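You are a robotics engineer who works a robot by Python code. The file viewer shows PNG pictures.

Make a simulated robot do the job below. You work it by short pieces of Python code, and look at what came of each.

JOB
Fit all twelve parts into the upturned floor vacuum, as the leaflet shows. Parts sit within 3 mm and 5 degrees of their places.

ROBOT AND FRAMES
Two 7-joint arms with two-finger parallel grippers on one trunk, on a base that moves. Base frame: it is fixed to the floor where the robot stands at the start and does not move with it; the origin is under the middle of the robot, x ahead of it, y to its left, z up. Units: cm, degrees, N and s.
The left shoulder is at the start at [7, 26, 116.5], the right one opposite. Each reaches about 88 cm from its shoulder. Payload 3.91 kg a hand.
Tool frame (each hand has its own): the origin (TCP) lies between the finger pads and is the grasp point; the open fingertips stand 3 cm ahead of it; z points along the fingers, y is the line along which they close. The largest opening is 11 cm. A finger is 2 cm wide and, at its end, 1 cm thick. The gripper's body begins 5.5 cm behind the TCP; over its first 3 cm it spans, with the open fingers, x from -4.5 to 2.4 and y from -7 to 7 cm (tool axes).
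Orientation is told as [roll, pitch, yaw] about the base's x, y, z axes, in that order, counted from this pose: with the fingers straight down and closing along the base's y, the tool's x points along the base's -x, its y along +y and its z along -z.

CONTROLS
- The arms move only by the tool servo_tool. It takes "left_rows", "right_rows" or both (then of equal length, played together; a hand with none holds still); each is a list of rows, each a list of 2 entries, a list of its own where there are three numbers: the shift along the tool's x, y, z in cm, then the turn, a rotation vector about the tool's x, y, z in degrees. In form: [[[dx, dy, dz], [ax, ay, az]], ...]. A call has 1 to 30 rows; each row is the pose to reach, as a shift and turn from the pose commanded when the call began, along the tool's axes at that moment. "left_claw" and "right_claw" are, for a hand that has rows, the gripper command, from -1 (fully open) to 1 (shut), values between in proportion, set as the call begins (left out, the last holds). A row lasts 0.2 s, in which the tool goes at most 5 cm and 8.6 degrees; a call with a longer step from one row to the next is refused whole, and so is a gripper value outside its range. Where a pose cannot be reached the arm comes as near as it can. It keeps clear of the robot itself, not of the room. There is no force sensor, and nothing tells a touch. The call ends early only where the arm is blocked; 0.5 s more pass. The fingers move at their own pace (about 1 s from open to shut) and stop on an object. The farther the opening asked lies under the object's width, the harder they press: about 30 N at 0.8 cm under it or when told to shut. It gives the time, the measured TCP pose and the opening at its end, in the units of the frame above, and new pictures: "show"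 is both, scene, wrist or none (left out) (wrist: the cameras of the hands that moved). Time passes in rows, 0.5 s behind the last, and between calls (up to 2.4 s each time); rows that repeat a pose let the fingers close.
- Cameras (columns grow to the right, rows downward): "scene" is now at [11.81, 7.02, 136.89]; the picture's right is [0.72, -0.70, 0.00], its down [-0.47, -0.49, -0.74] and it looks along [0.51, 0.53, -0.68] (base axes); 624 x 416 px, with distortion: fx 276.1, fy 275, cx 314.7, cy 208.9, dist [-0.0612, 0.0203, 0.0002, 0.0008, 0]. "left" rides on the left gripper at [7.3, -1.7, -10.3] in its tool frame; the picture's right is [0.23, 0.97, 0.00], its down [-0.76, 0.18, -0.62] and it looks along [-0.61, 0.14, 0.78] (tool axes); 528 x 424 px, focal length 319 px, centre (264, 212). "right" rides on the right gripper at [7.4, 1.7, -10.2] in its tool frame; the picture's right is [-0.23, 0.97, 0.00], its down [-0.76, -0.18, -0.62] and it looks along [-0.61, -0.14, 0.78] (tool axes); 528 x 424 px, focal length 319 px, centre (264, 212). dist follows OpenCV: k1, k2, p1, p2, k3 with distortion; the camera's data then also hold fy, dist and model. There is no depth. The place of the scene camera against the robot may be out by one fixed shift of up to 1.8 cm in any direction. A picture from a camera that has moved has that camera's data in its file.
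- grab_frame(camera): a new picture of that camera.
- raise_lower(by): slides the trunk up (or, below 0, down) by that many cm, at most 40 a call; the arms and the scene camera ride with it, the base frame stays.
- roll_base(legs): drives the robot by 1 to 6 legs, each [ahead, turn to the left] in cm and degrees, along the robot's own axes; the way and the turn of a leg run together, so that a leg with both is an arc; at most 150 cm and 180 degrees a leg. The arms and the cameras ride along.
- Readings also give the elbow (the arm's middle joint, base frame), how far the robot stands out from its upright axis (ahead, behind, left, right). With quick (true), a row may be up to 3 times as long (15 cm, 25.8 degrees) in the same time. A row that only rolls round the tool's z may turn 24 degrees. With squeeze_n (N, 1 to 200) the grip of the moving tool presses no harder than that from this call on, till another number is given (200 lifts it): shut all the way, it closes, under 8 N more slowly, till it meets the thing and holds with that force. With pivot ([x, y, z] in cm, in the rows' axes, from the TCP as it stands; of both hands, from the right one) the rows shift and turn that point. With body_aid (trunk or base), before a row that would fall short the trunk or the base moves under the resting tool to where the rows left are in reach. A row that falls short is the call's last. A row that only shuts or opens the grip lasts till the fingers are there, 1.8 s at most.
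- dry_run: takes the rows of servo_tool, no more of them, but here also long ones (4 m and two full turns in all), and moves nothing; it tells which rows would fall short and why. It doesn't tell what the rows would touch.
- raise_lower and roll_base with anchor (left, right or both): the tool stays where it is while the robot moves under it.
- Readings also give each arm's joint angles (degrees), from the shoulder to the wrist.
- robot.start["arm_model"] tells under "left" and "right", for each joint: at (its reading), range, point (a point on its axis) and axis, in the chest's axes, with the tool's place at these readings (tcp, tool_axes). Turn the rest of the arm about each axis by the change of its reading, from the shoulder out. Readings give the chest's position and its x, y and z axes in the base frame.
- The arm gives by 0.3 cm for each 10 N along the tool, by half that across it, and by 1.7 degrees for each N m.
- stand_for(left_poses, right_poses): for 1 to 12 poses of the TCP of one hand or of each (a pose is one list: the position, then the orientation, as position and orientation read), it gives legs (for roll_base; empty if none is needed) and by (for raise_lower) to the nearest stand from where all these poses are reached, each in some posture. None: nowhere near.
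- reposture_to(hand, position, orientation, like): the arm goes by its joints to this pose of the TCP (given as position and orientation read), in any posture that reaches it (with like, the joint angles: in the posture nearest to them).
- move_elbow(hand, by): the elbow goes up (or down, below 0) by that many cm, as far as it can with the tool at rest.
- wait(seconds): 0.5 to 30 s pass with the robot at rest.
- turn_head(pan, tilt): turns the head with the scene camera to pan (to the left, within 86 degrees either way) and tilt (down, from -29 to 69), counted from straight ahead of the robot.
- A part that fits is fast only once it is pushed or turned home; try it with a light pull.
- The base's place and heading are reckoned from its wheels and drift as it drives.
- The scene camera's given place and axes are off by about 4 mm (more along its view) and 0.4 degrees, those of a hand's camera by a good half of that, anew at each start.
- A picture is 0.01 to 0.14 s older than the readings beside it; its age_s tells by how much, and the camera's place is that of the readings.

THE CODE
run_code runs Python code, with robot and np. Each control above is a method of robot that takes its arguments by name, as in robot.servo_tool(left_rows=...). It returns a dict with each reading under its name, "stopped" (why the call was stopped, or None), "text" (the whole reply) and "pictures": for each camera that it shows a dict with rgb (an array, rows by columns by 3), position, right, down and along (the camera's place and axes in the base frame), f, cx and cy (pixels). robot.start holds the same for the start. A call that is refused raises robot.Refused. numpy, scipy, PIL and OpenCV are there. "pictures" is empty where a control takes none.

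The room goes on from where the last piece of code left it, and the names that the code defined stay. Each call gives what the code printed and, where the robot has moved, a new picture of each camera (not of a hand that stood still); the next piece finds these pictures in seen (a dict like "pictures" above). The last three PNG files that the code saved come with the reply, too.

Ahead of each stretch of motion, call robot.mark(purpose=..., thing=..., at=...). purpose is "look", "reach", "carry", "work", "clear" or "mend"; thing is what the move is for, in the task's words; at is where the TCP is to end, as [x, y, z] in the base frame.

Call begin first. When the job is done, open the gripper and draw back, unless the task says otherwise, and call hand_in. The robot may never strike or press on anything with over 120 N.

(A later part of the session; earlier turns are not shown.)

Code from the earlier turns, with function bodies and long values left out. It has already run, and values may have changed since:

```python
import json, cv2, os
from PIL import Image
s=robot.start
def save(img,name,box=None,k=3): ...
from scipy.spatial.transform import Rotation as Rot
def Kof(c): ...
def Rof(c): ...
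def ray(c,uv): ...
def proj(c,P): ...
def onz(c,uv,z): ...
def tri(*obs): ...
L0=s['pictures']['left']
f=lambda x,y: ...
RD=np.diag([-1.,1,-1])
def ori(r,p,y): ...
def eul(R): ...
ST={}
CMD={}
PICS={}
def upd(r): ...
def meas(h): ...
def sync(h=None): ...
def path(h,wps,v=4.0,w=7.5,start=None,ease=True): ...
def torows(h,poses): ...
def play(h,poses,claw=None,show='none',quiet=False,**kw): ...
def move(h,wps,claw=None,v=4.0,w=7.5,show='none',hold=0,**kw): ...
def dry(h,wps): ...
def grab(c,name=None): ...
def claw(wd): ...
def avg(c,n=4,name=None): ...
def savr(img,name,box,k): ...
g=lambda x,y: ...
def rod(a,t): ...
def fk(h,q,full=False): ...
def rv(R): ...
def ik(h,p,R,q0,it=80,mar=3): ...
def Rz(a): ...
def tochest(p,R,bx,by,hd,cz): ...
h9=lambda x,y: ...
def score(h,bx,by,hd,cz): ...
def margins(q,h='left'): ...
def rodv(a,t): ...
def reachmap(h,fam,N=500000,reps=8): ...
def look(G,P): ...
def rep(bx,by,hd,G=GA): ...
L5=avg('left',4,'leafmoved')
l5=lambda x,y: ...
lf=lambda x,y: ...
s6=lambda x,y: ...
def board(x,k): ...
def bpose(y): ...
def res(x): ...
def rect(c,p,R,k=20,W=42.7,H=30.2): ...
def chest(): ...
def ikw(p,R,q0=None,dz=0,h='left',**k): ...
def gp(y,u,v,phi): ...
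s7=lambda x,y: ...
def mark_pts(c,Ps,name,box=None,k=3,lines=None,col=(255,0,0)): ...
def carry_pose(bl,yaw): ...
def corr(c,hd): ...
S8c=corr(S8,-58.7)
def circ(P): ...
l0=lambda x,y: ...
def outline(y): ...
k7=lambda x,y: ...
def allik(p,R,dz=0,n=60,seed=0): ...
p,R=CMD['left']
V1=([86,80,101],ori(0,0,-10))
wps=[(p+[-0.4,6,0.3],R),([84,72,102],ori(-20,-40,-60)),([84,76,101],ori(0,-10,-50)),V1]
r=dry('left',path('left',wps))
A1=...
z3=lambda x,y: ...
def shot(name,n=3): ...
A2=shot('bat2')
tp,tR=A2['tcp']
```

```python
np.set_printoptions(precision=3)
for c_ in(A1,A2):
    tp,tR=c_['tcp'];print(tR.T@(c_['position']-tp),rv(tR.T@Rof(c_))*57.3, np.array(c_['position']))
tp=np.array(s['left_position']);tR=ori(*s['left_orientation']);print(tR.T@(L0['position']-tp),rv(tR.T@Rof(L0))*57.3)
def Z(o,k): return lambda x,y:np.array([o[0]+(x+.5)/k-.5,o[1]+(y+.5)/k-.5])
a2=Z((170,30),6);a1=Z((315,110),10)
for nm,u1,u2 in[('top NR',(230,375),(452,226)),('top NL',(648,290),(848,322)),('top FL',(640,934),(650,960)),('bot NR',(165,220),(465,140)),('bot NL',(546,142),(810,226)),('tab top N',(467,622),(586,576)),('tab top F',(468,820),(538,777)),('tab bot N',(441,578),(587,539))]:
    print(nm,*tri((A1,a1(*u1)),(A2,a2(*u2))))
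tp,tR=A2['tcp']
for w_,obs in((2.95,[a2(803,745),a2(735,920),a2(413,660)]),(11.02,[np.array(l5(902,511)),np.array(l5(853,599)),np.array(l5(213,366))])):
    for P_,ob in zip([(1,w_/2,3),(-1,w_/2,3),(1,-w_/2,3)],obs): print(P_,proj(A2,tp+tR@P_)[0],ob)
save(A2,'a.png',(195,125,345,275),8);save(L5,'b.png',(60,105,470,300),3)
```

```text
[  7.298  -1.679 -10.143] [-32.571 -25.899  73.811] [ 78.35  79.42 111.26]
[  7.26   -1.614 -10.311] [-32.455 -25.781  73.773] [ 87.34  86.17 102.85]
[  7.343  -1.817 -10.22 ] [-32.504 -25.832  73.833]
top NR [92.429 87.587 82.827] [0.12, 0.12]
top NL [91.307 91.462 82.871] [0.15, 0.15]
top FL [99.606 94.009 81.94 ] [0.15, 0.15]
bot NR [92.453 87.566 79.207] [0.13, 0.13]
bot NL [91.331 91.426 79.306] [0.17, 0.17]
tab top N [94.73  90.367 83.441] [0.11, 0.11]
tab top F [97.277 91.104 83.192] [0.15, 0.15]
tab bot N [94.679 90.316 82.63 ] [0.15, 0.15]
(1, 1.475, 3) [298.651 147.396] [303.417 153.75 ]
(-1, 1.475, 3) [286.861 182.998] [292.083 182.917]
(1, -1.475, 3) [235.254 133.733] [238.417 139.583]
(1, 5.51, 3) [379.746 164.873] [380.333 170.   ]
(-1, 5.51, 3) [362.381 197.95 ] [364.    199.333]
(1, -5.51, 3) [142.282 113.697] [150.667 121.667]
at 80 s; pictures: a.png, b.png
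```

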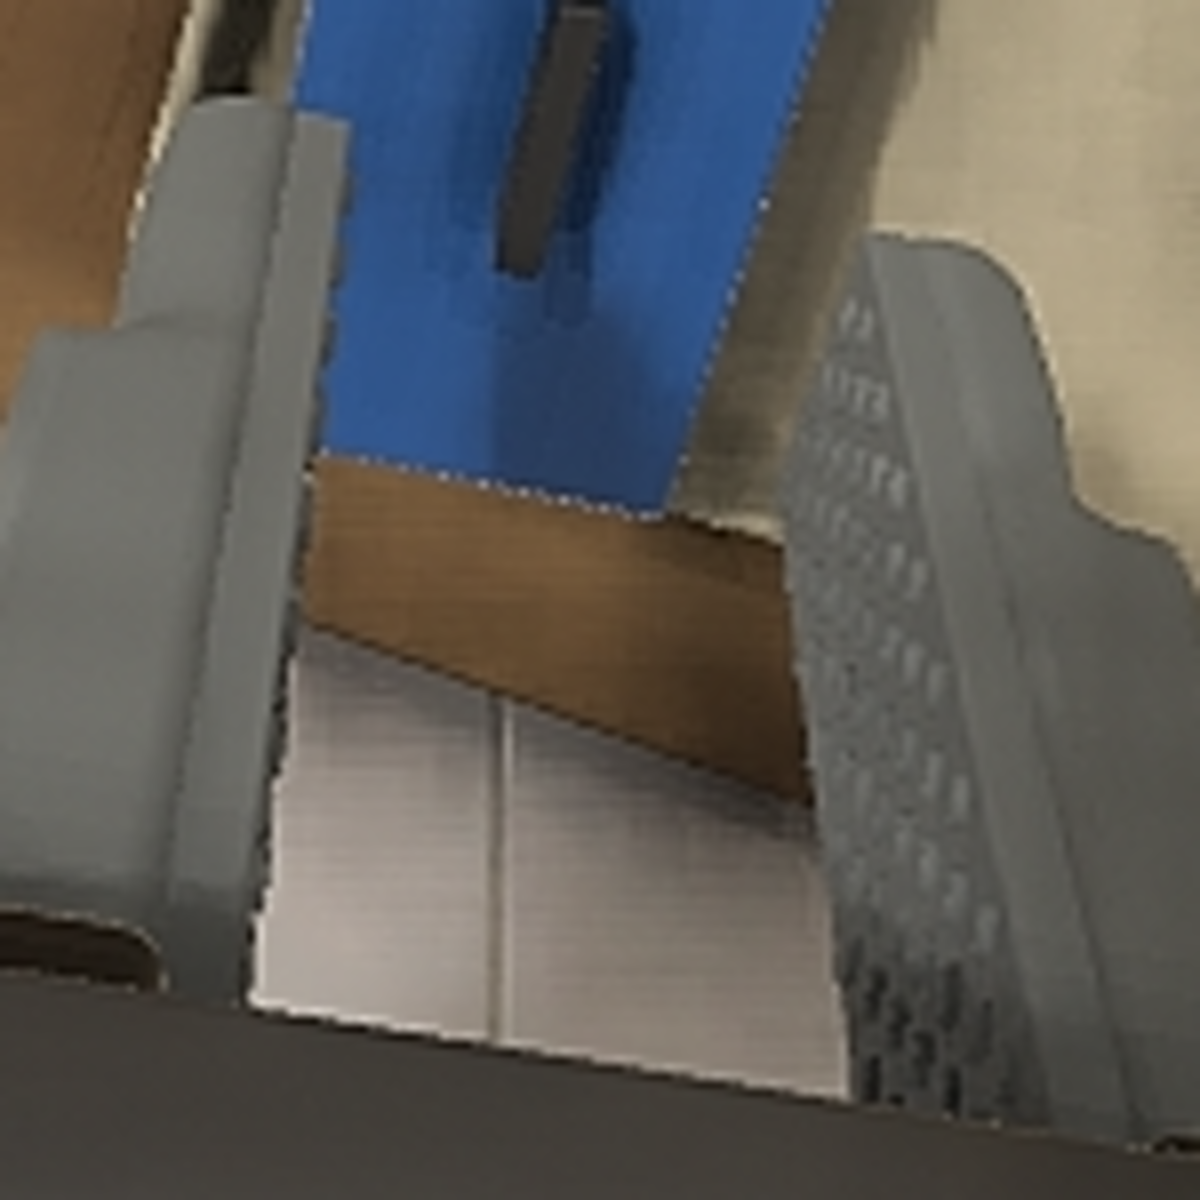

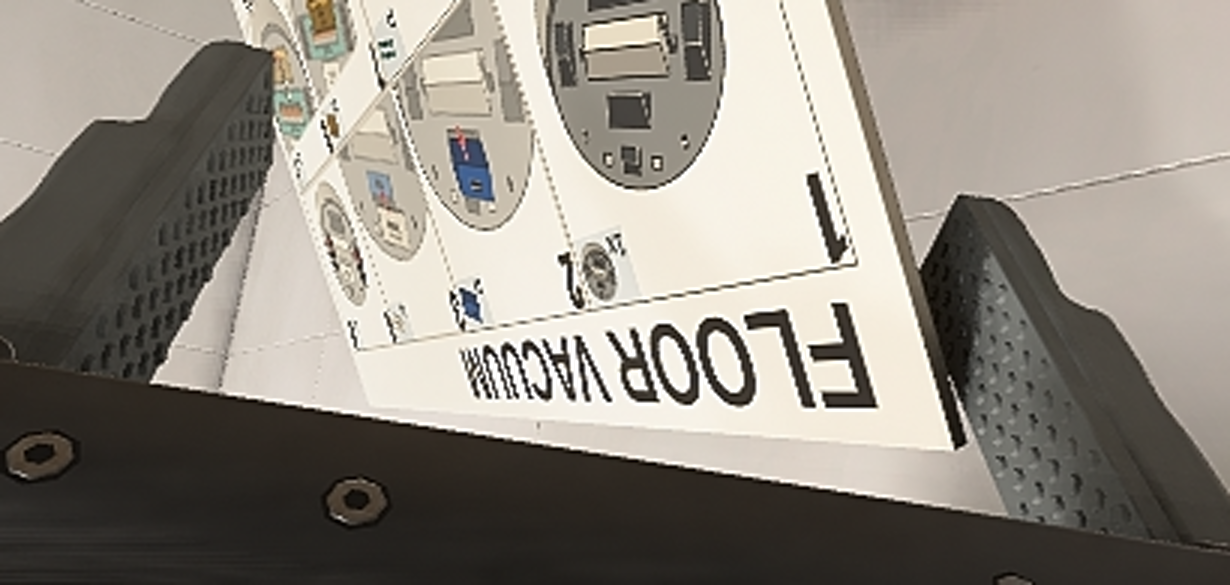

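```python
ERs=[c_['tcp'][1].T@Rof(c_) for c_ in(A1,A2)]+[ori(*s['left_orientation']).T@Rof(L0)]
ER0=Rot.from_matrix(ERs).mean().as_matrix(); EP0=np.array([7.3,-1.7,-10.26])
def Rv(v): return cv2.Rodrigues(np.radians(np.array(v,float)))[0]
PAR={};PRI={};OBS={};MOD={}
def par(n,v,sg,mean=None):
    PAR[n]=np.array(v,float);PRI[n]=(np.array(v if mean is None else mean,float),np.ones(len(v))*sg)
par('ext',np.zeros(6),[.25,.25,.6,.25,.25,.25])
def regpic(name,free=True):
    c=PICS[name];Rc=Rof(c)@ER0.T;pc=np.array(c['position'])-Rc@EP0
    ps=[pc];Rs=[Rc];w=[1]
    if 'tcp' in c: ps.append(c['tcp'][0]);Rs.append(c['tcp'][1]);w.append(1)
    c['T0']=(np.average(ps,0,w),Rot.from_matrix(Rs).mean(w).as_matrix())
    par('p_'+name,np.zeros(6),[.05,.05,.05,.08,.08,.08])
def tcpof(name,P=PAR):
    p,R=PICS[name]['T0'];d=P['p_'+name];return p+d[:3],Rv(d[3:])@R
def camof(name,P=PAR):
    p,R=tcpof(name,P);e=P['ext'];return p+R@(EP0+ER0@e[:3]),R@ER0@Rv(e[3:])
def pj(cam,W):
    Q=(W-cam[0])@cam[1];return Q[...,:2]/Q[...,2:]*319.1+[263.5,211.5]
def cal(name):
    p,R=camof(name);return dict(rgb=PICS[name]['rgb'],position=p,right=R[:,0],down=R[:,1],along=R[:,2],f=319.1,cx=263.5,cy=211.5)
def posemat(pn,pic,P=PAR):
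    v=P[pn]
    R=Rz(v[3]) if len(v)==4 else Rv([v[4],v[5],0])@Rz(v[3])
    if pn.startswith('h_'):   # held: given in the hand's level frame (tool frame times RD)
        tp,tR=tcpof(pic,P);H=tR@RD;return tp+H@v[:3],H@R
    return v[:3],R
def boxE(lo,hi,which='tvb'):
    (x0,y0,z0),(x1,y1,z1)=lo,hi;C=[(x0,y0),(x1,y0),(x1,y1),(x0,y1)];N=[(0,-1,0),(1,0,0),(0,1,0),(-1,0,0)];E=[]
    for i in range(4):
        a,b=C[i],C[(i+1)%4]
        if 't' in which:E.append([(*a,z1),(*b,z1),N[i],(0,0,1)])
        if 'b' in which:E.append([(*a,z0),(*b,z0),N[i],N[i]])
        if 'v' in which:E.append([(*a,z0),(*a,z1),N[i],N[i-1]])
    return E
def cbox(l,w,z0,z1,cx=0,cy=0): return (cx-l/2,cy-w/2,z0),(cx+l/2,cy+w/2,z1)
def rimE(l,w,z,cx=0,cy=0): return [[e[0],e[1],(0,0,1),(0,0,1)] for e in boxE(*cbox(l,w,z,z,cx,cy),'t')]
def ringE(r,z,cx=0,cy=0,n=48):
    a=np.linspace(0,2*np.pi,n+1);r=r*(1+(np.pi/n)**2/3);return [[(cx+r*np.cos(a[i]),cy+r*np.sin(a[i]),z),(cx+r*np.cos(a[i+1]),cy+r*np.sin(a[i+1]),z),(0,0,1),(0,0,1)] for i in range(n)]
def hitbox(o,W,pose,lo,hi,m=0.0):
    a=(o-pose[0])@pose[1];b=(W-pose[0])@pose[1];d=b-a;d[np.abs(d)<1e-9]=1e-9
    t1=(np.array(lo)-m-a)/d;t2=(np.array(hi)+m-a)/d
    tn=np.minimum(t1,t2).max(1);tf=np.maximum(t1,t2).min(1);return (tn<tf)&(tn<0.999)&(tf>0)
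def occluded(pic,W,others=()):
    cam=camof(pic);T=tcpof(pic);w=PICS[pic]['w'];uv=pj(cam,W)
    bad=(uv[:,0]<4)|(uv[:,0]>523)|(uv[:,1]<4)|(uv[:,1]>np.maximum(205,218+(uv[:,0]-50)*0.151))|(((W-cam[0])@cam[1][:,2])<3)
    for sg in(-1,1):
        for (y0,y1,z0,z1,x) in((0.0,1.15,-6,3.05,1.0),(0.0,1.65,-6,1.4,1.2),(0,2,-6,-3,1.4)):
            ys=sorted([sg*(w/2+y0),sg*(w/2+y1)]);bad|=hitbox(cam[0],W,T,(-x,ys[0],z0),(x,ys[1],z1),0.08)
    for (mn,pn,m) in others:
        ps=posemat(pn,pic)
        for lo,hi in MOD[mn](PAR['d_'+mn])[1]: bad|=hitbox(cam[0],W,ps,lo,hi,m)
    return bad
def assoc(pic,mn,pn,r=3,others=(),use=None,thr=7,sig=0.35,step=2.5):
    E=np.array(MOD[mn](PAR['d_'+mn])[0],float);p,R=posemat(pn,pic);cam=camof(pic);o=(cam[0]-p)@R
    im=PICS[pic].setdefault('f32',cv2.GaussianBlur((255*(PICS[pic]['rgb']/255.)**0.7).astype(np.float32),(0,0),0.7))
    I=[];Tt=[];UV=[];NN=[];SG=[]
    for i,(a,b,n1,n2) in enumerate(E):
        if use is not None and i not in use: continue
        v=o-(a+b)/2;v/=np.linalg.norm(v)
        if max(v@n1,v@n2)<0.03: continue
        ua,ub=pj(cam,p+np.array([a,b])@R.T);L=np.linalg.norm(ub-ua)
        if L<3 or L>2000: continue
        mg=min(2.0/L,.3);n=max(2,int(L/step));t=np.linspace(mg,1-mg,n);W=p+(a+t[:,None]*(b-a))@R.T
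        ok=~occluded(pic,W,list(others)+[(mn,pn,-0.03)])
        if ok.sum()<2: continue
        t=t[ok];uv=pj(cam,W[ok]);nn=np.array([-(ub-ua)[1],(ub-ua)[0]])/L;tt=(ub-ua)/L
        sft=np.arange(-r-.5,r+.76,.25);prof=0
        for dt in(-1,0,1):
            G=(uv[:,None]+sft[None,:,None]*nn+dt*tt).astype(np.float32);prof=prof+cv2.remap(im,G[...,0],G[...,1],cv2.INTER_CUBIC)/3
        gr=np.linalg.norm(prof[:,4:]-prof[:,:-4],axis=2);sf=sft[2:-2];k=(gr*np.exp(-(sf/(r*1.3))**2/2)).argmax(1);j=np.arange(len(k))
        kk=np.clip(k,1,len(sf)-2);g0,g1,g2=gr[j,kk-1],gr[j,kk],gr[j,kk+1];off=sf[kk]+.25*np.clip(.5*(g0-g2)/np.minimum(g0-2*g1+g2,-1e-6),-1,1)
        ok=(k==kk)&(g1>thr)
        if ok.sum()<max(2,.35*len(k)): continue
        m=ok.sum();I+=[i]*m;Tt+=list(t[ok]);UV+=list(uv[ok]+off[ok,None]*nn);NN+=[nn]*m;SG+=[sig*np.sqrt(max(m/2,3 if L<25 else 1))]*m
    OBS[(pic,mn,pn)]=dict(pic=pic,mn=mn,pn=pn,I=np.array(I,int),t=np.array(Tt),uv=np.array(UV).reshape(-1,2),n=np.array(NN).reshape(-1,2),sg=np.array(SG),args=dict(others=others,use=use,thr=thr,sig=sig))
def ptobs(key,pic,fn,uv,deps,sg=0.7):
    OBS[key]=dict(pic=pic,fn=fn,uv=np.array(uv,float),deps=deps,sg=sg)
def ores(o,P,raw=False):
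    cam=camof(o['pic'],P)
    if 'fn' in o: return ((pj(cam,np.array(o['fn'](P),float))-o['uv'])/(1 if raw else o['sg'])).ravel()
    if not len(o['I']): return np.zeros(0)
    E=np.array(MOD[o['mn']](P['d_'+o['mn']])[0],float)[o['I']];p,R=posemat(o['pn'],o['pic'],P)
    d=((pj(cam,p+(E[:,0]+o['t'][:,None]*(E[:,1]-E[:,0]))@R.T)-o['uv'])*o['n']).sum(1)
    return d if raw else d/o['sg']*(1+(d/0.8)**2)**-0.35
def odeps(o): return ['ext','p_'+o['pic']]+(o['deps'] if 'fn' in o else ['d_'+o['mn'],o['pn']])
EXTRA={}
def solve(keys=None,fix=(),it=6,verbose=False):
    keys=list(OBS) if keys is None else keys
    blocks=[(lambda P,o=OBS[k]:ores(o,P),odeps(OBS[k])) for k in keys]
    free=sorted({d for f_,ds in blocks for d in ds if d not in fix})
    blocks+=[(f_,ds) for f_,ds in EXTRA.values() if any(d in free for d in ds)]
    off=dict(zip(free,np.r_[0,np.cumsum([len(PAR[n]) for n in free])]));N=sum(len(PAR[n]) for n in free)
    for k in range(it):
        H=np.zeros((N,N));gv=np.zeros(N)
        for n in free:
            sl=slice(off[n],off[n]+len(PAR[n]));w=1/PRI[n][1]**2;H[sl,sl]+=np.diag(w);gv[sl]+=w*(PAR[n]-PRI[n][0])
        for f_,ds in blocks:
            r0=f_(PAR);J=[];ix=[]
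            if not len(r0): continue
            for n in ds:
                if n not in off: continue
                for j in range(len(PAR[n])):
                    PAR[n][j]+=1e-4;J.append((f_(PAR)-r0)/1e-4);PAR[n][j]-=1e-4;ix.append(off[n]+j)
            if not ix: continue
            J=np.array(J);H[np.ix_(ix,ix)]+=J@J.T;gv[ix]+=J@r0
        dx=-0.8*np.linalg.solve(H,gv)
        for n in free: PAR[n]+=dx[off[n]:off[n]+len(PAR[n])]
        if np.abs(dx).max()<2e-3:break
    sd=np.sqrt(np.diag(np.linalg.inv(H)));return {n:sd[off[n]:off[n]+len(PAR[n])] for n in free}
def refit(keys,rs=(3,2,1.5),allkeys=None,fix=()):
    for r_ in rs:
        for k in keys:
            if 'fn' not in OBS[k]: assoc(*k,r=r_,**OBS[k]['args'])
        sd=solve(allkeys or keys,fix)
    return sd
def show(sd,names):
    for n in names: print(n,PAR[n],'+-',sd.get(n))
def draw(pic,items,name,box=None,k=5,gamma=1.0,pts=True):
    c=cal(pic);box=box or (0,0,528,290)
    im=cv2.resize((255*(c['rgb'][box[1]:box[3],box[0]:box[2]]/255.)**gamma).astype(np.uint8),None,fx=k,fy=k,interpolation=cv2.INTER_CUBIC).copy()
    T=lambda uv:np.round(((uv-box[:2]+.5)*k-.5)*16).astype(np.int32);cam=camof(pic)
    for n_,(mn,pn) in enumerate(items):
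        E=np.array(MOD[mn](PAR['d_'+mn])[0],float);p,R=posemat(pn,pic);o=(cam[0]-p)@R
        for a,b,n1,n2 in E:
            v=o-(a+b)/2
            if max(v@n1,v@n2)>0: cv2.polylines(im,[T(pj(cam,p+np.array([a,b])@R.T))],False,[(255,0,0),(0,255,0),(255,255,0),(255,0,255)][n_%4],1,cv2.LINE_AA,4)
        if pts and (pic,mn,pn) in OBS:
            for uv in T(OBS[(pic,mn,pn)]['uv']): cv2.circle(im,tuple(int(x) for x in uv),20,(0,255,255),-1,cv2.LINE_AA,4)
    Image.fromarray(im).save(name)
def tabbed(d):
    L,W,H,tl,tw,th=d[:6];b1=cbox(L,W,0,H);b2=cbox(tl,tw,H,H+th);return boxE(*b1)+boxE(*b2),[b1,b2]
MOD['bat']=tabbed;par('d_bat',[7.8,3.8,3.3,2.4,.45,.7],1.);par('bat',[94.9,90,81,15.5],[3,3,3,10])
for n in('bat1','bat2'):regpic(n)
def corner(mn,pn,pic,loc):
    def fn(P):
        p,R=posemat(pn,pic,P);return p+np.array(loc(P['d_'+mn]),float)@R.T
    return fn
bp=lambda d:[(-d[0]/2,-d[1]/2,d[2]),(-d[0]/2,d[1]/2,d[2]),(d[0]/2,d[1]/2,d[2]),(-d[0]/2,-d[1]/2,0),(-d[0]/2,d[1]/2,0),(-d[3]/2,0,d[2]+d[5]),(d[3]/2,0,d[2]+d[5]),(-d[3]/2,0,d[2])]
ptobs('b1','bat1',corner('bat','bat','bat1',bp),[a1(*u) for u in[(230,375),(648,290),(640,934),(165,220),(546,142),(467,622),(468,820),(441,578)]],['bat','d_bat'])
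ptobs('b2','bat2',corner('bat','bat','bat2',bp),[a2(*u) for u in[(452,226),(848,322),(650,960),(465,140),(810,226),(586,576),(538,777),(587,539)]],['bat','d_bat'])
par('fing',[.8,.12,3.0],[.2,.15,.08])
def fingpts(P):
    x,dl,z=P['fing'];tp,tR=tcpof('bat2',P)
    return tp+np.array([(sx*x,sy*(w_/2+dl),z) for w_ in(2.95,11.02) for sx,sy in((1,1),(-1,1),(1,-1))])@tR.T
ptobs('fing','bat2',fingpts,[a2(803,745),a2(735,920),a2(413,660),l5(902,511),l5(853,599),l5(213,366)],['fing'],0.8)
sd=solve(it=12);show(sd,['ext','fing','bat','d_bat','p_bat1','p_bat2']);print(ores(OBS['fing'],PAR,True))
for n in('bat1','bat2'):assoc(n,'bat','bat',r=2)
sd=refit(list(OBS),(2,1.5));show(sd,['ext','fing','bat','d_bat','p_bat1','p_bat2'])
draw('bat1',[('bat','bat')],'a.png',(315,110,405,220),9);draw('bat2',[('bat','bat')],'b.png',(210,40,340,200),6)
```

```text
ext [-0.171 -0.027 -0.724 -0.022  0.064 -0.03 ] +- [0.058 0.076 0.134 0.206 0.19  0.171]
fing [0.908 0.109 3.008] +- [0.022 0.031 0.078]
bat [95.213 90.275 80.191 15.75 ] +- [0.166 0.101 0.384 0.342]
d_bat [7.921 4.003 3.516 2.402 0.45  0.949] +- [0.126 0.065 0.116 0.062 1.    0.073]
p_bat1 [ 0.004  0.009  0.01   0.016 -0.006  0.005] +- [0.047 0.046 0.048 0.077 0.078 0.078]
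p_bat2 [-0.004 -0.009 -0.009 -0.005  0.003 -0.004] +- [0.047 0.046 0.048 0.079 0.079 0.079]
[-0.449 -0.125  0.284  1.227  0.084  0.328 -0.5   -0.023  0.636 -0.914 -0.11  -0.464]
ext [-0.176 -0.001 -0.714  0.078  0.08  -0.011] +- [0.051 0.071 0.132 0.175 0.17  0.159]
fing [0.907 0.108 3.008] +- [0.022 0.031 0.078]
bat [95.243 90.284 80.018 15.73 ] +- [0.13  0.083 0.269 0.247]
d_bat [7.935 4.074 3.557 2.398 0.395 0.989] +- [0.08  0.038 0.063 0.036 0.017 0.037]
p_bat1 [0.005 0.008 0.01  0.021 0.014 0.003] +- [0.046 0.045 0.047 0.076 0.076 0.076]
p_bat2 [-0.004 -0.006 -0.009 -0.003 -0.007 -0.003] +- [0.046 0.045 0.047 0.078 0.077 0.078]
at 80 s; pictures: a.png, b.png
```

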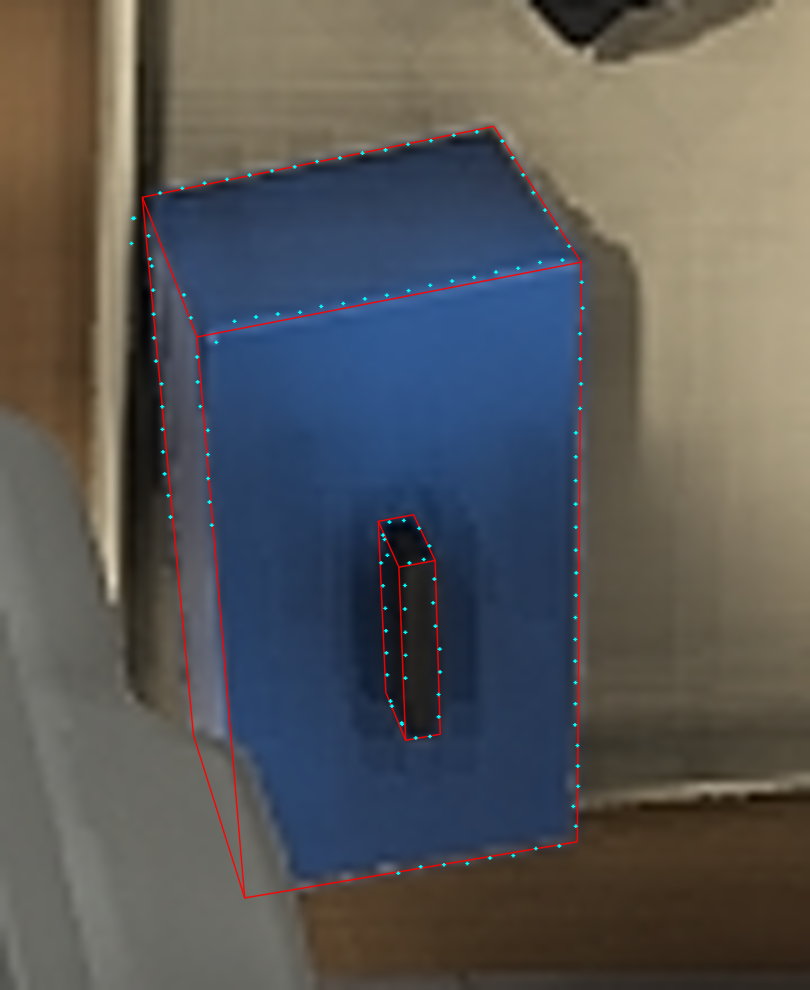

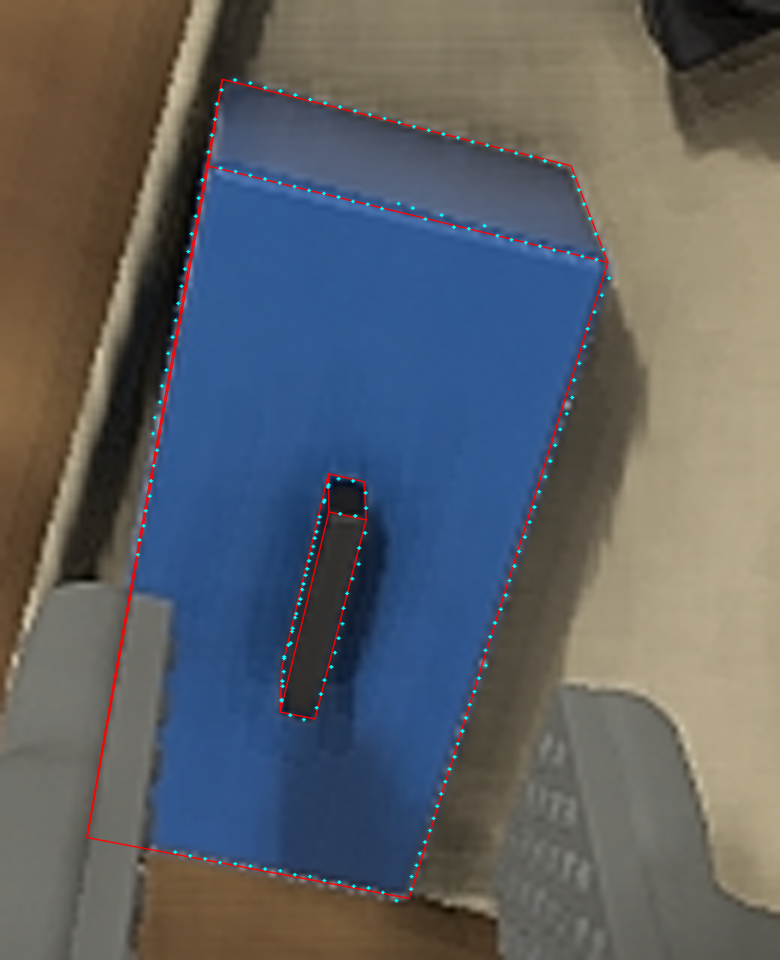

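```python
move('left',[([95.15,90.25,88.2],ori(0,0,15.7))],claw=claw(2.0),v=2.5)
A3=shot('bat3');regpic('bat3')
assoc('bat3','bat','bat',r=6)
sd=refit([('bat3','bat','bat')],(6,3,2,1.5),allkeys=list(OBS));show(sd,['ext','fing','bat','d_bat','p_bat1','p_bat2','p_bat3'])
draw('bat3',[('bat','bat')],'a.png',(190,40,360,240),6)
print(PICS['bat3']['T0'][0],ST['left_joint angles'])
```

```text
left t 81.3 at [95.24 90.2  88.24] [ 0.2  0.  15.5] err [ 0.09 -0.05  0.04] 0.3 w 2.0
ext [-0.175 -0.002 -0.716  0.072  0.074  0.019] +- [0.046 0.067 0.132 0.153 0.151 0.153]
fing [0.908 0.108 3.007] +- [0.022 0.031 0.078]
bat [95.161 90.225 80.217 15.677] +- [0.096 0.061 0.209 0.222]
d_bat [7.861 4.053 3.563 2.375 0.396 0.982] +- [0.062 0.03  0.055 0.027 0.012 0.028]
p_bat1 [ 0.022  0.016  0.02   0.029 -0.001  0.001] +- [0.045 0.043 0.046 0.075 0.076 0.076]
p_bat2 [-0.01  -0.024  0.013 -0.014  0.003  0.002] +- [0.034 0.034 0.041 0.077 0.076 0.076]
p_bat3 [-0.009  0.011 -0.032  0.003  0.001 -0.008] +- [0.037 0.036 0.042 0.078 0.076 0.076]
[95.273 90.166 88.191] [-56.4, 106.5, -8.0, 38.9, -43.2, 52.8, 145.7]
at 81 s; pictures: scene, left, a.png
```

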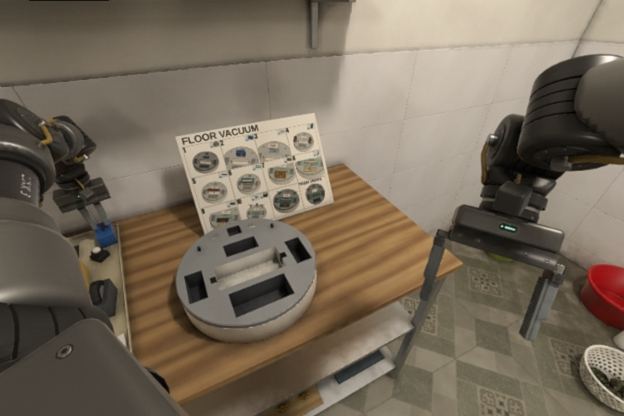

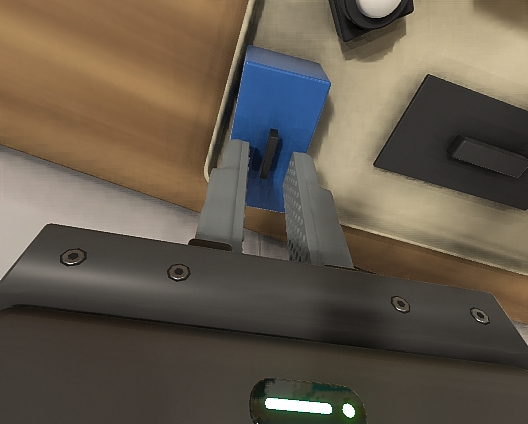

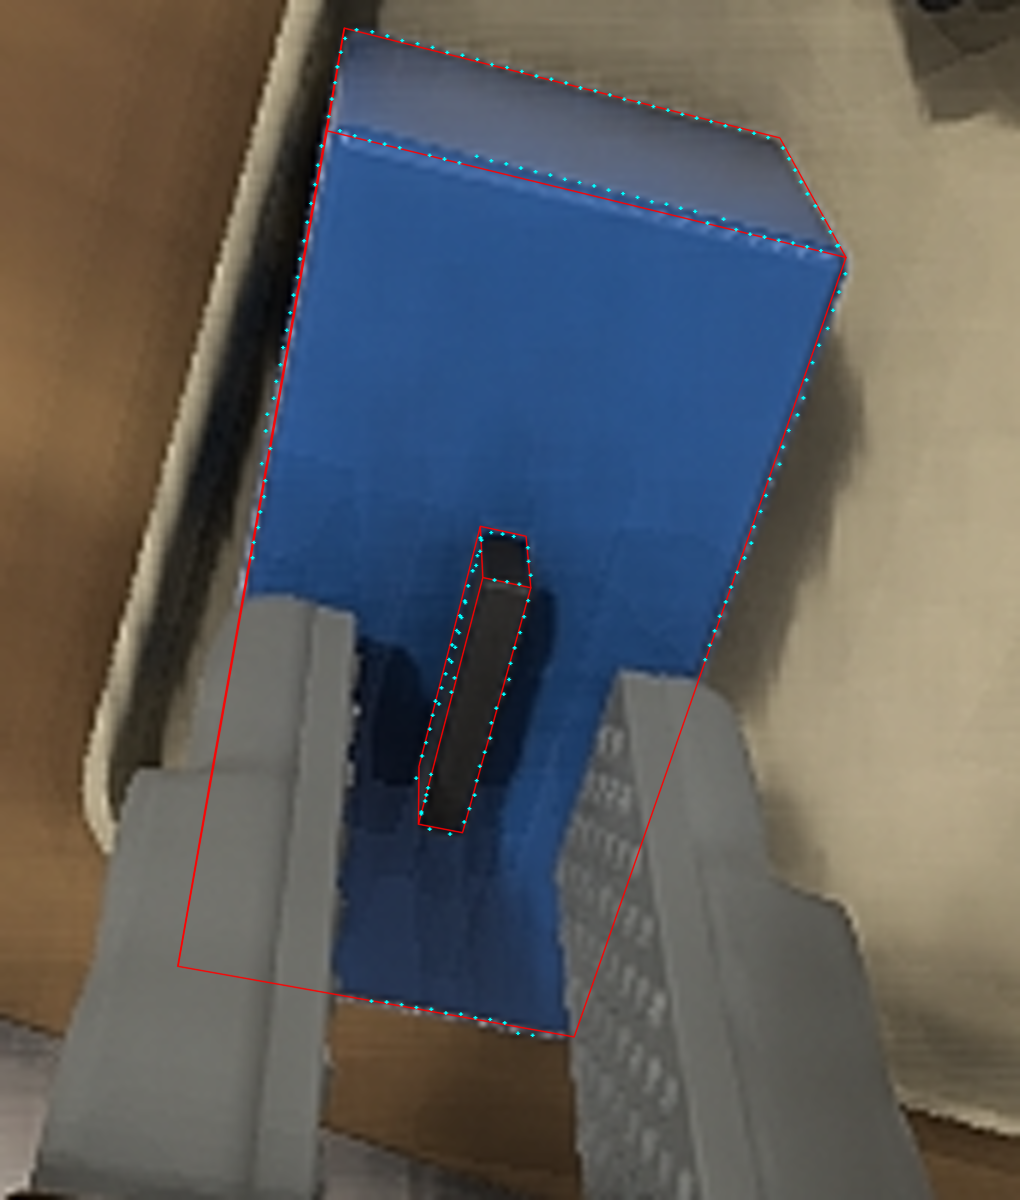

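```python
Rb_=ori(0,0,15.75)
move('left',[([95.05,90.25,86.95],Rb_)],v=1.5)
play('left',[CMD['left']],claw=1,squeeze_n=40)
A4=shot('bat4');regpic('bat4')
assoc('bat4','bat','bat',r=5)
sd=refit([('bat4','bat','bat')],(5,3,2,1.5),allkeys=list(OBS));show(sd,['ext','bat','d_bat','p_bat4'])
draw('bat4',[('bat','bat')],'a.png',(190,40,360,240),6)
```

```text
left t 81.9 at [95.09 90.16 87.07] [ 0.1 -0.1 15.5] err [ 0.04 -0.09  0.12] 0.3 w 2.0
left t 82.4 at [95.29 90.27 87.  ] [ 0.1 -0.1 16.1] err [0.24 0.02 0.05] 0.4 w 0.36
ext [-0.173 -0.005 -0.707  0.066  0.064  0.042] +- [0.043 0.066 0.131 0.142 0.143 0.15 ]
bat [95.167 90.214 80.229 15.818] +- [0.086 0.055 0.194 0.208]
d_bat [7.857 4.048 3.568 2.373 0.4   0.968] +- [0.056 0.028 0.051 0.025 0.011 0.025]
p_bat4 [-0.017  0.03  -0.015  0.028  0.022 -0.057] +- [0.031 0.03  0.04  0.078 0.077 0.077]
at 82 s; pictures: scene, left, a.png
```

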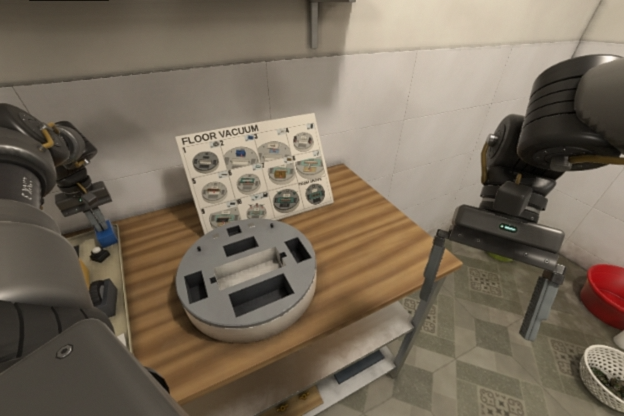

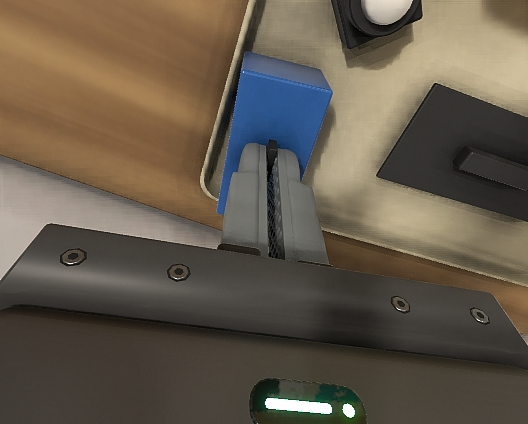

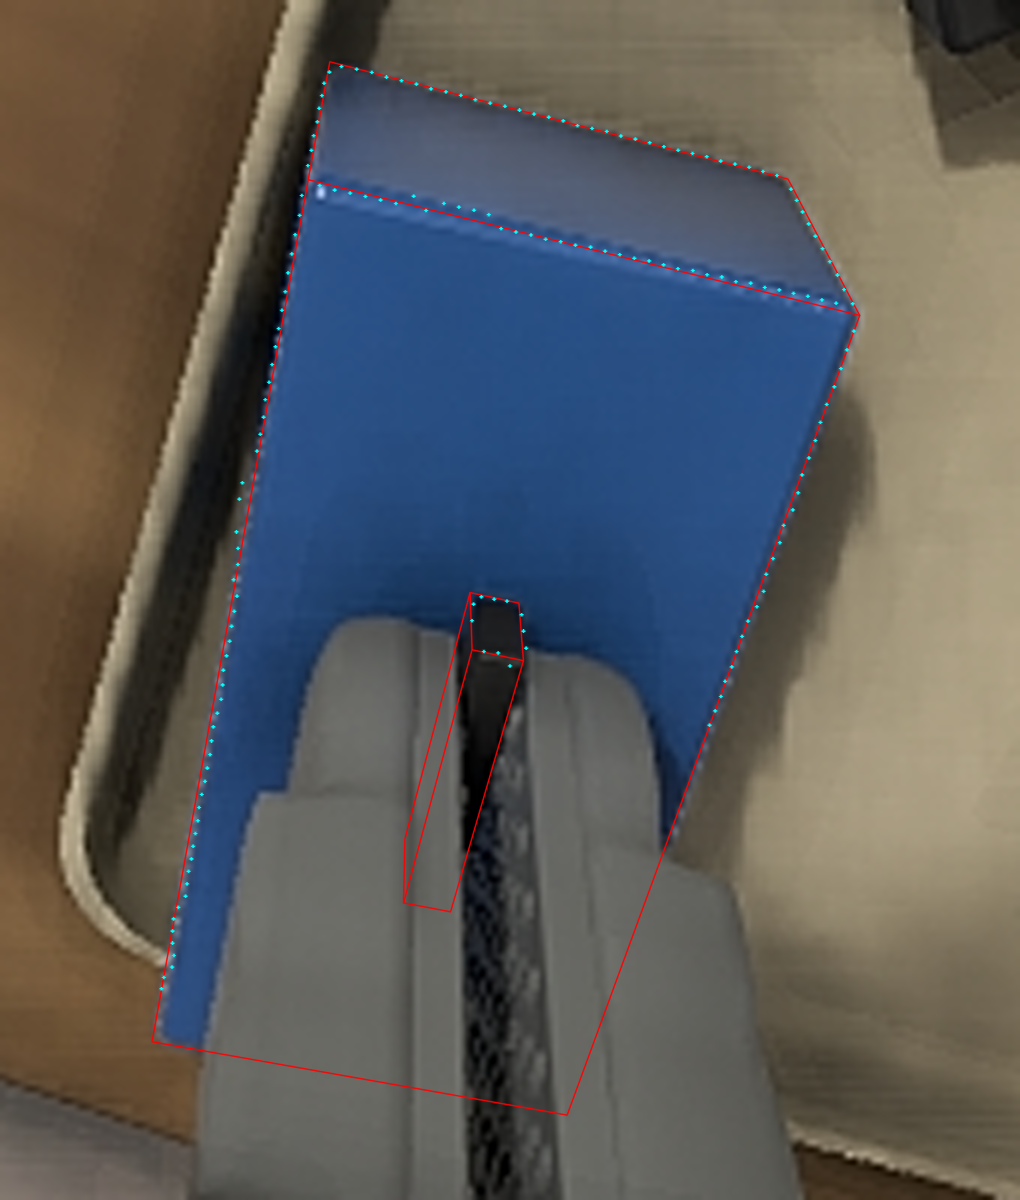

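```python
s8=Z((165,205),7)
Q={'bin':[(445,627),(829,478),(904,616),(499,787)],'roll':[(348,436),(776,292),(842,422),(390,598)],'wL':[(134,497),(253,459),(299,646),(173,693)],'wR':[(838,258),(930,226),(1024,369),(931,407)],'bat':[(405,288),(620,217),(655,289),(437,363)],'cast':[(430,164),(515,142),(537,192),(451,219)],'sL':[(311,512),(350,500),(361,538),(323,551)],'sR':[(800,338),(835,329),(851,356),(816,368)],'pL':[(241,318)],'pR':[(746,156)]}
zd=87.6
W_={k:np.array([onz(S8c,s8(*u),zd) for u in v]) for k,v in Q.items()}
cen=(W_['wL'].mean(0)+W_['wR'].mean(0))/2;dv=W_['wL'].mean(0)-W_['wR'].mean(0);yw=np.degrees(np.arctan2(-dv[0],dv[1]));print(cen,yw)
for k,v in W_.items():
    l=((v-[64.3,54.6,zd])@Rz(yw))[:,:2];print(k,l.mean(0),np.abs(l-l.mean(0)).mean(0)*2)
```

```text
[63.099 54.5   87.6  ] 3.1633281661549466
bin [-9.376 -0.094] [ 5.874 12.357]
roll [-1.173 -0.15 ] [ 6.787 14.919]
wL [-1.204 12.058] [7.975 3.68 ]
wR [ -1.204 -12.126] [7.849 3.561]
bat [6.261 0.002] [4.114 7.865]
cast [12.737  0.077] [3.299 3.254]
sL [-1.187  8.308] [1.68  1.193]
sR [-1.124 -8.269] [1.472 1.25 ]
pL [9.421 9.559] [0. 0.]
pR [ 9.437 -9.257] [0. 0.]
at 82 s; pictures: none, as the robot has not moved
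```

```python
VN='R binx binl binw rox rol row whx why whl whw bax bal baw cax cal sly sll slw pix piy pir pih'.split()
def vacmod(d):
    v=dict(zip(VN,d));E=[]
    E+=rimE(v['binl'],v['binw'],0,v['binx']);E+=rimE(v['rol'],v['row'],0,v['rox'])
    for sg in(1,-1):E+=rimE(v['whl'],v['whw'],0,v['whx'],sg*v['why'])
    E+=rimE(v['bal'],v['baw'],0,v['bax']);E+=rimE(v['cal'],v['cal'],0,v['cax'])
    for sg in(1,-1):E+=rimE(v['sll'],v['slw'],0,v['rox'],sg*v['sly'])
    E+=ringE(v['R'],0)
    return E,[]
MOD['vac']=vacmod
par('d_vac',[15.7,-9.4,5.8,12.3,-1.2,6.5,14.9,-1.2,12.1,7.9,3.6,6.3,4.2,8.1,12.7,3.25,8.3,1.55,1.25,9.4,9.4,.25,1.],1.)
par('vac',[64.3,54.6,87.6,3.2],[2,2,2,3])
def V(k): return PAR['d_vac'][VN.index(k)]
def vw(l): p,R=posemat('vac',None);return p+np.array(l,float)@R.T
def simview(P_,R_):
    e=PAR['ext'];cam=(np.array(P_)+R_@(EP0+ER0@e[:3]),R_@ER0@Rv(e[3:]));return cam
for P_,R_ in[([75,70,102],ori(0,0,-70)),([77,66,102],ori(0,0,-75)),([64.5,59,100],ori(0,0,-87)),([70.5,55,95.5],ori(0,0,-87))]:
    cam=simview(P_,R_);print(P_);print(pj(cam,vw([(V('bax')+a*2.1,b*4,0) for a in(-1,1) for b in(-1,1)])).round().tolist(),pj(cam,vw([(12.7,0,0),(-1.2,12,0),(9.4,9.4,0)])).round().tolist())
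p,R=CMD['left']
wps=[(p+[0,0,3],R),([91,87,97],ori(0,0,0)),([77,67,101.5],ori(0,0,-75))]
r=dry('left',path('left',wps+[([70.5,55,96],ori(0,0,-87)),([70.5,55,89.5],ori(0,0,-87))]))
if 'every row' in r['text']:
    robot.mark(purpose='carry',thing='battery',at=[70.5,55,89.5])
    move('left',wps);print(ST['left_joint angles'],ST['left_elbow'])
    shot('v1');regpic('v1');draw('v1',[('vac','vac')],'a.png',k=3)
```

```text
[75, 70, 102]
[[111.0, 215.0], [132.0, 155.0], [151.0, 231.0], [178.0, 175.0]] [[203.0, 221.0], [87.0, 31.0], [211.0, 132.0]]
[77, 66, 102]
[[114.0, 190.0], [130.0, 117.0], [158.0, 205.0], [180.0, 137.0]] [[212.0, 190.0], [66.0, -30.0], [212.0, 82.0]]
[64.5, 59, 100]
[[285.0, 198.0], [313.0, 114.0], [329.0, 207.0], [366.0, 126.0]] [[393.0, 179.0], [268.0, -39.0], [413.0, 54.0]]
[70.5, 55, 95.5]
[[224.0, 172.0], [246.0, 46.0], [283.0, 183.0], [321.0, 64.0]] [[364.0, 145.0], [139.0, -236.0], [382.0, -55.0]]
every row is in reach
left t 85.7 at [ 77.05  66.94 101.63] [  0.    0.1 -75.3] err [ 0.05 -0.06  0.13] 0.3 w 0.35
[-8.0, 122.7, -9.6, 106.5, -62.7, 25.6, 96.2] [63.11, 85.19, 136.01]
at 86 s; pictures: scene, left, a.png
```

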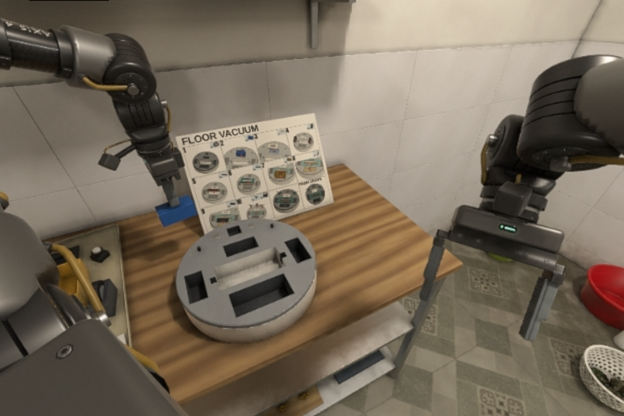

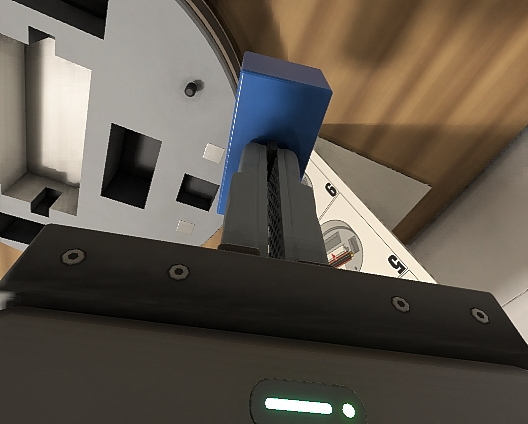

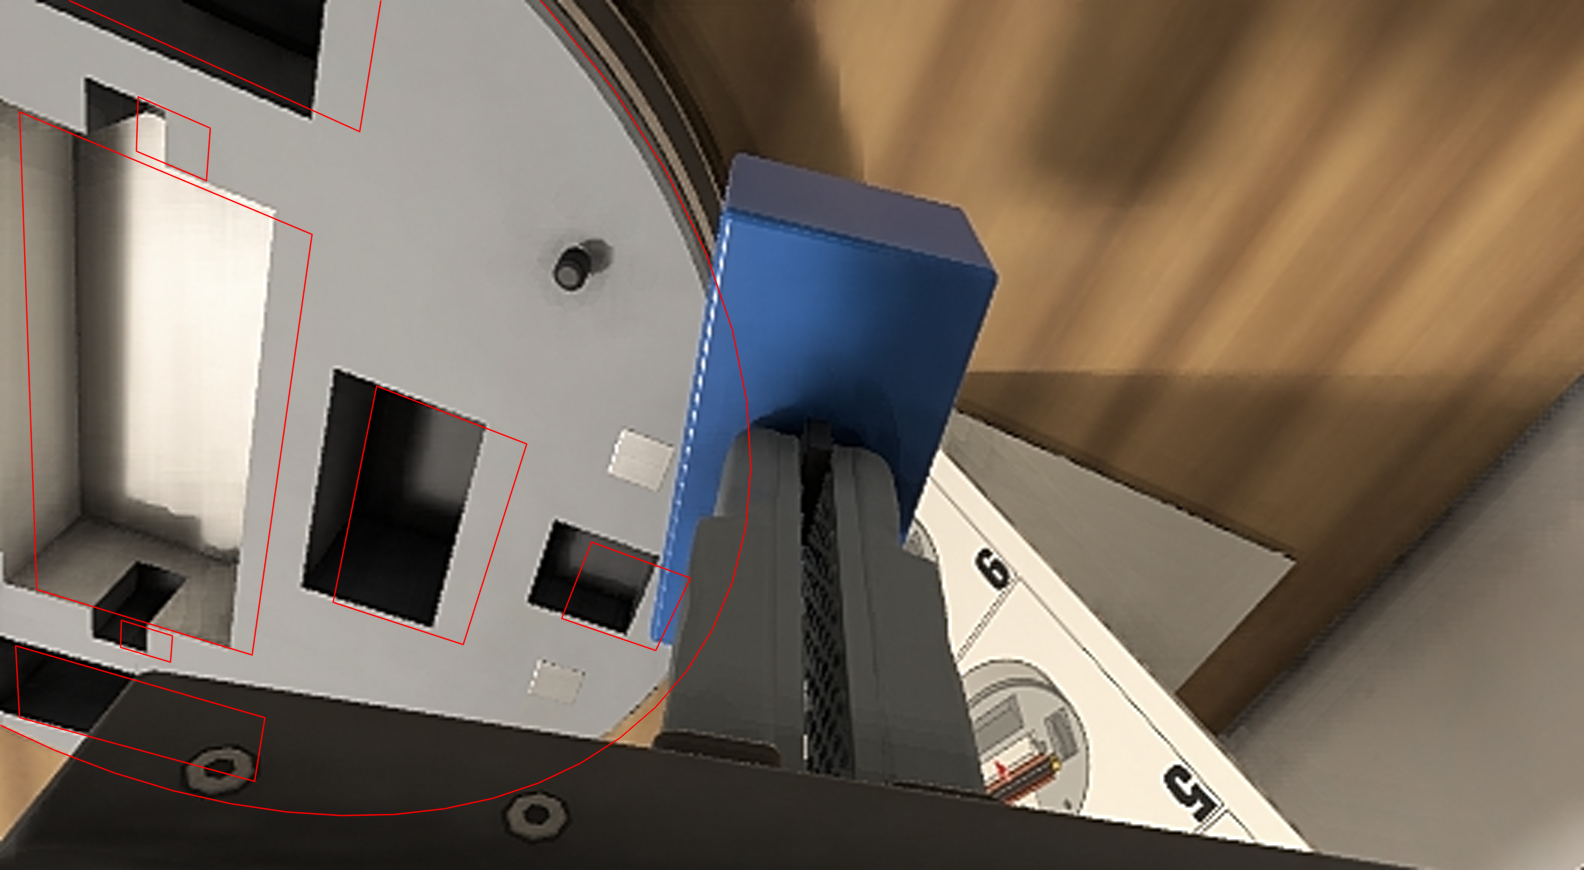

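```python
def vfn(loc,pn='vac'): return corner('vac',pn,None,lambda d:loc(dict(zip(VN,d))))
ptobs('v1pts','v1',vfn(lambda v:[(v['bax']+a*v['bal']/2,b*v['baw']/2,0) for a,b in[(-1,1),(1,1),(1,-1),(-1,-1)]]+[(v['cax']+a*v['cal']/2,b*v['cal']/2,0) for a,b in[(-1,1),(-1,-1),(1,-1)]]+[(v['rox']+a*v['rol']/2,b*v['row']/2,0) for a,b in[(1,1),(1,-1),(-1,-1)]]+[(v['whx']+v['whl']/2,v['why']-v['whw']/2,0),(v['rox']-v['sll']/2,v['sly']+v['slw']/2,0),(v['pix'],v['piy'],v['pih'])]),
 [z3(*u) for u in[(333,368),(487,425),(433,628),(302,588),(554,520),(528,603),(626,634),(274,212),(231,648),(5,582),(311,119),(85,77),(569,275)]],['vac','d_vac'],1.0)
PICS['L0']=dict(L0);PICS['L0'].update(tcp=(np.array(s['left_position']),ori(*s['left_orientation'])),w=11.02);regpic('L0')
par('vac0',[63.3,53.7,87.6,4],[2,2,2,3])
EXTRA['samez']=(lambda P:np.array([(P['vac'][2]-P['vac0'][2])/0.05]),['vac','vac0'])
ptobs('L0pts','L0',vfn(lambda v:[(v['binx']+a*v['binl']/2,b*v['binw']/2,0) for a,b in[(-1,-1),(-1,1),(1,1),(1,-1)]]+[(v['bax']+a*v['bal']/2,b*v['baw']/2,0) for a,b in[(-1,-1),(-1,1),(1,1),(1,-1)]]+[(v['whx']+a*v['whl']/2,-v['why']+b*v['whw']/2,0) for a,b in[(-1,-1),(-1,1),(1,1),(1,-1)]],'vac0'),
 [l0(*u) for u in[(357,220),(740,273),(693,426),(340,380),(370,613),(568,635),(549,706),(358,686),(110,380),(222,393),(214,566),(112,556)]],['vac0','d_vac'],1.0)
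sd=solve(it=8);show(sd,['ext','vac','vac0']);print(dict(zip(VN,PAR['d_vac'].round(2).tolist())))
wp=vw([V('bax')-4.5,4,0]);wp[2]=99
move('left',[(wp,ori(0,0,-86))]);print(ST['left_joint angles'])
shot('v2');regpic('v2');draw('v2',[('vac','vac')],'a.png',k=3)
```

```text
ext [-0.171 -0.003 -0.707  0.072  0.059  0.043] +- [0.042 0.065 0.13  0.141 0.14  0.148]
vac [63.355 54.494 87.475  4.151] +- [0.427 0.415 0.558 0.318]
vac0 [62.985 53.795 87.475  4.421] +- [0.625 0.185 0.562 0.338]
{'R': 15.7, 'binx': -9.27, 'binl': 5.9, 'binw': 12.32, 'rox': -1.21, 'rol': 6.77, 'row': 15.12, 'whx': -1.2, 'why': 11.97, 'whl': 7.91, 'whw': 3.8, 'bax': 6.15, 'bal': 4.17, 'baw': 7.98, 'cax': 12.5, 'cal': 3.35, 'sly': 8.27, 'sll': 1.65, 'slw': 1.23, 'pix': 9.32, 'piy': 9.39, 'pir': 0.25, 'pih': 1.01}
left t 87.2 at [64.68 58.31 99.04] [  0.    0.1 -86.1] err [-0.032 -0.293  0.04 ] 0.1 w 0.35
[-21.5, 127.6, 9.2, 128.8, -55.4, 16.9, 117.3]
at 87 s; pictures: scene, left, a.png
```

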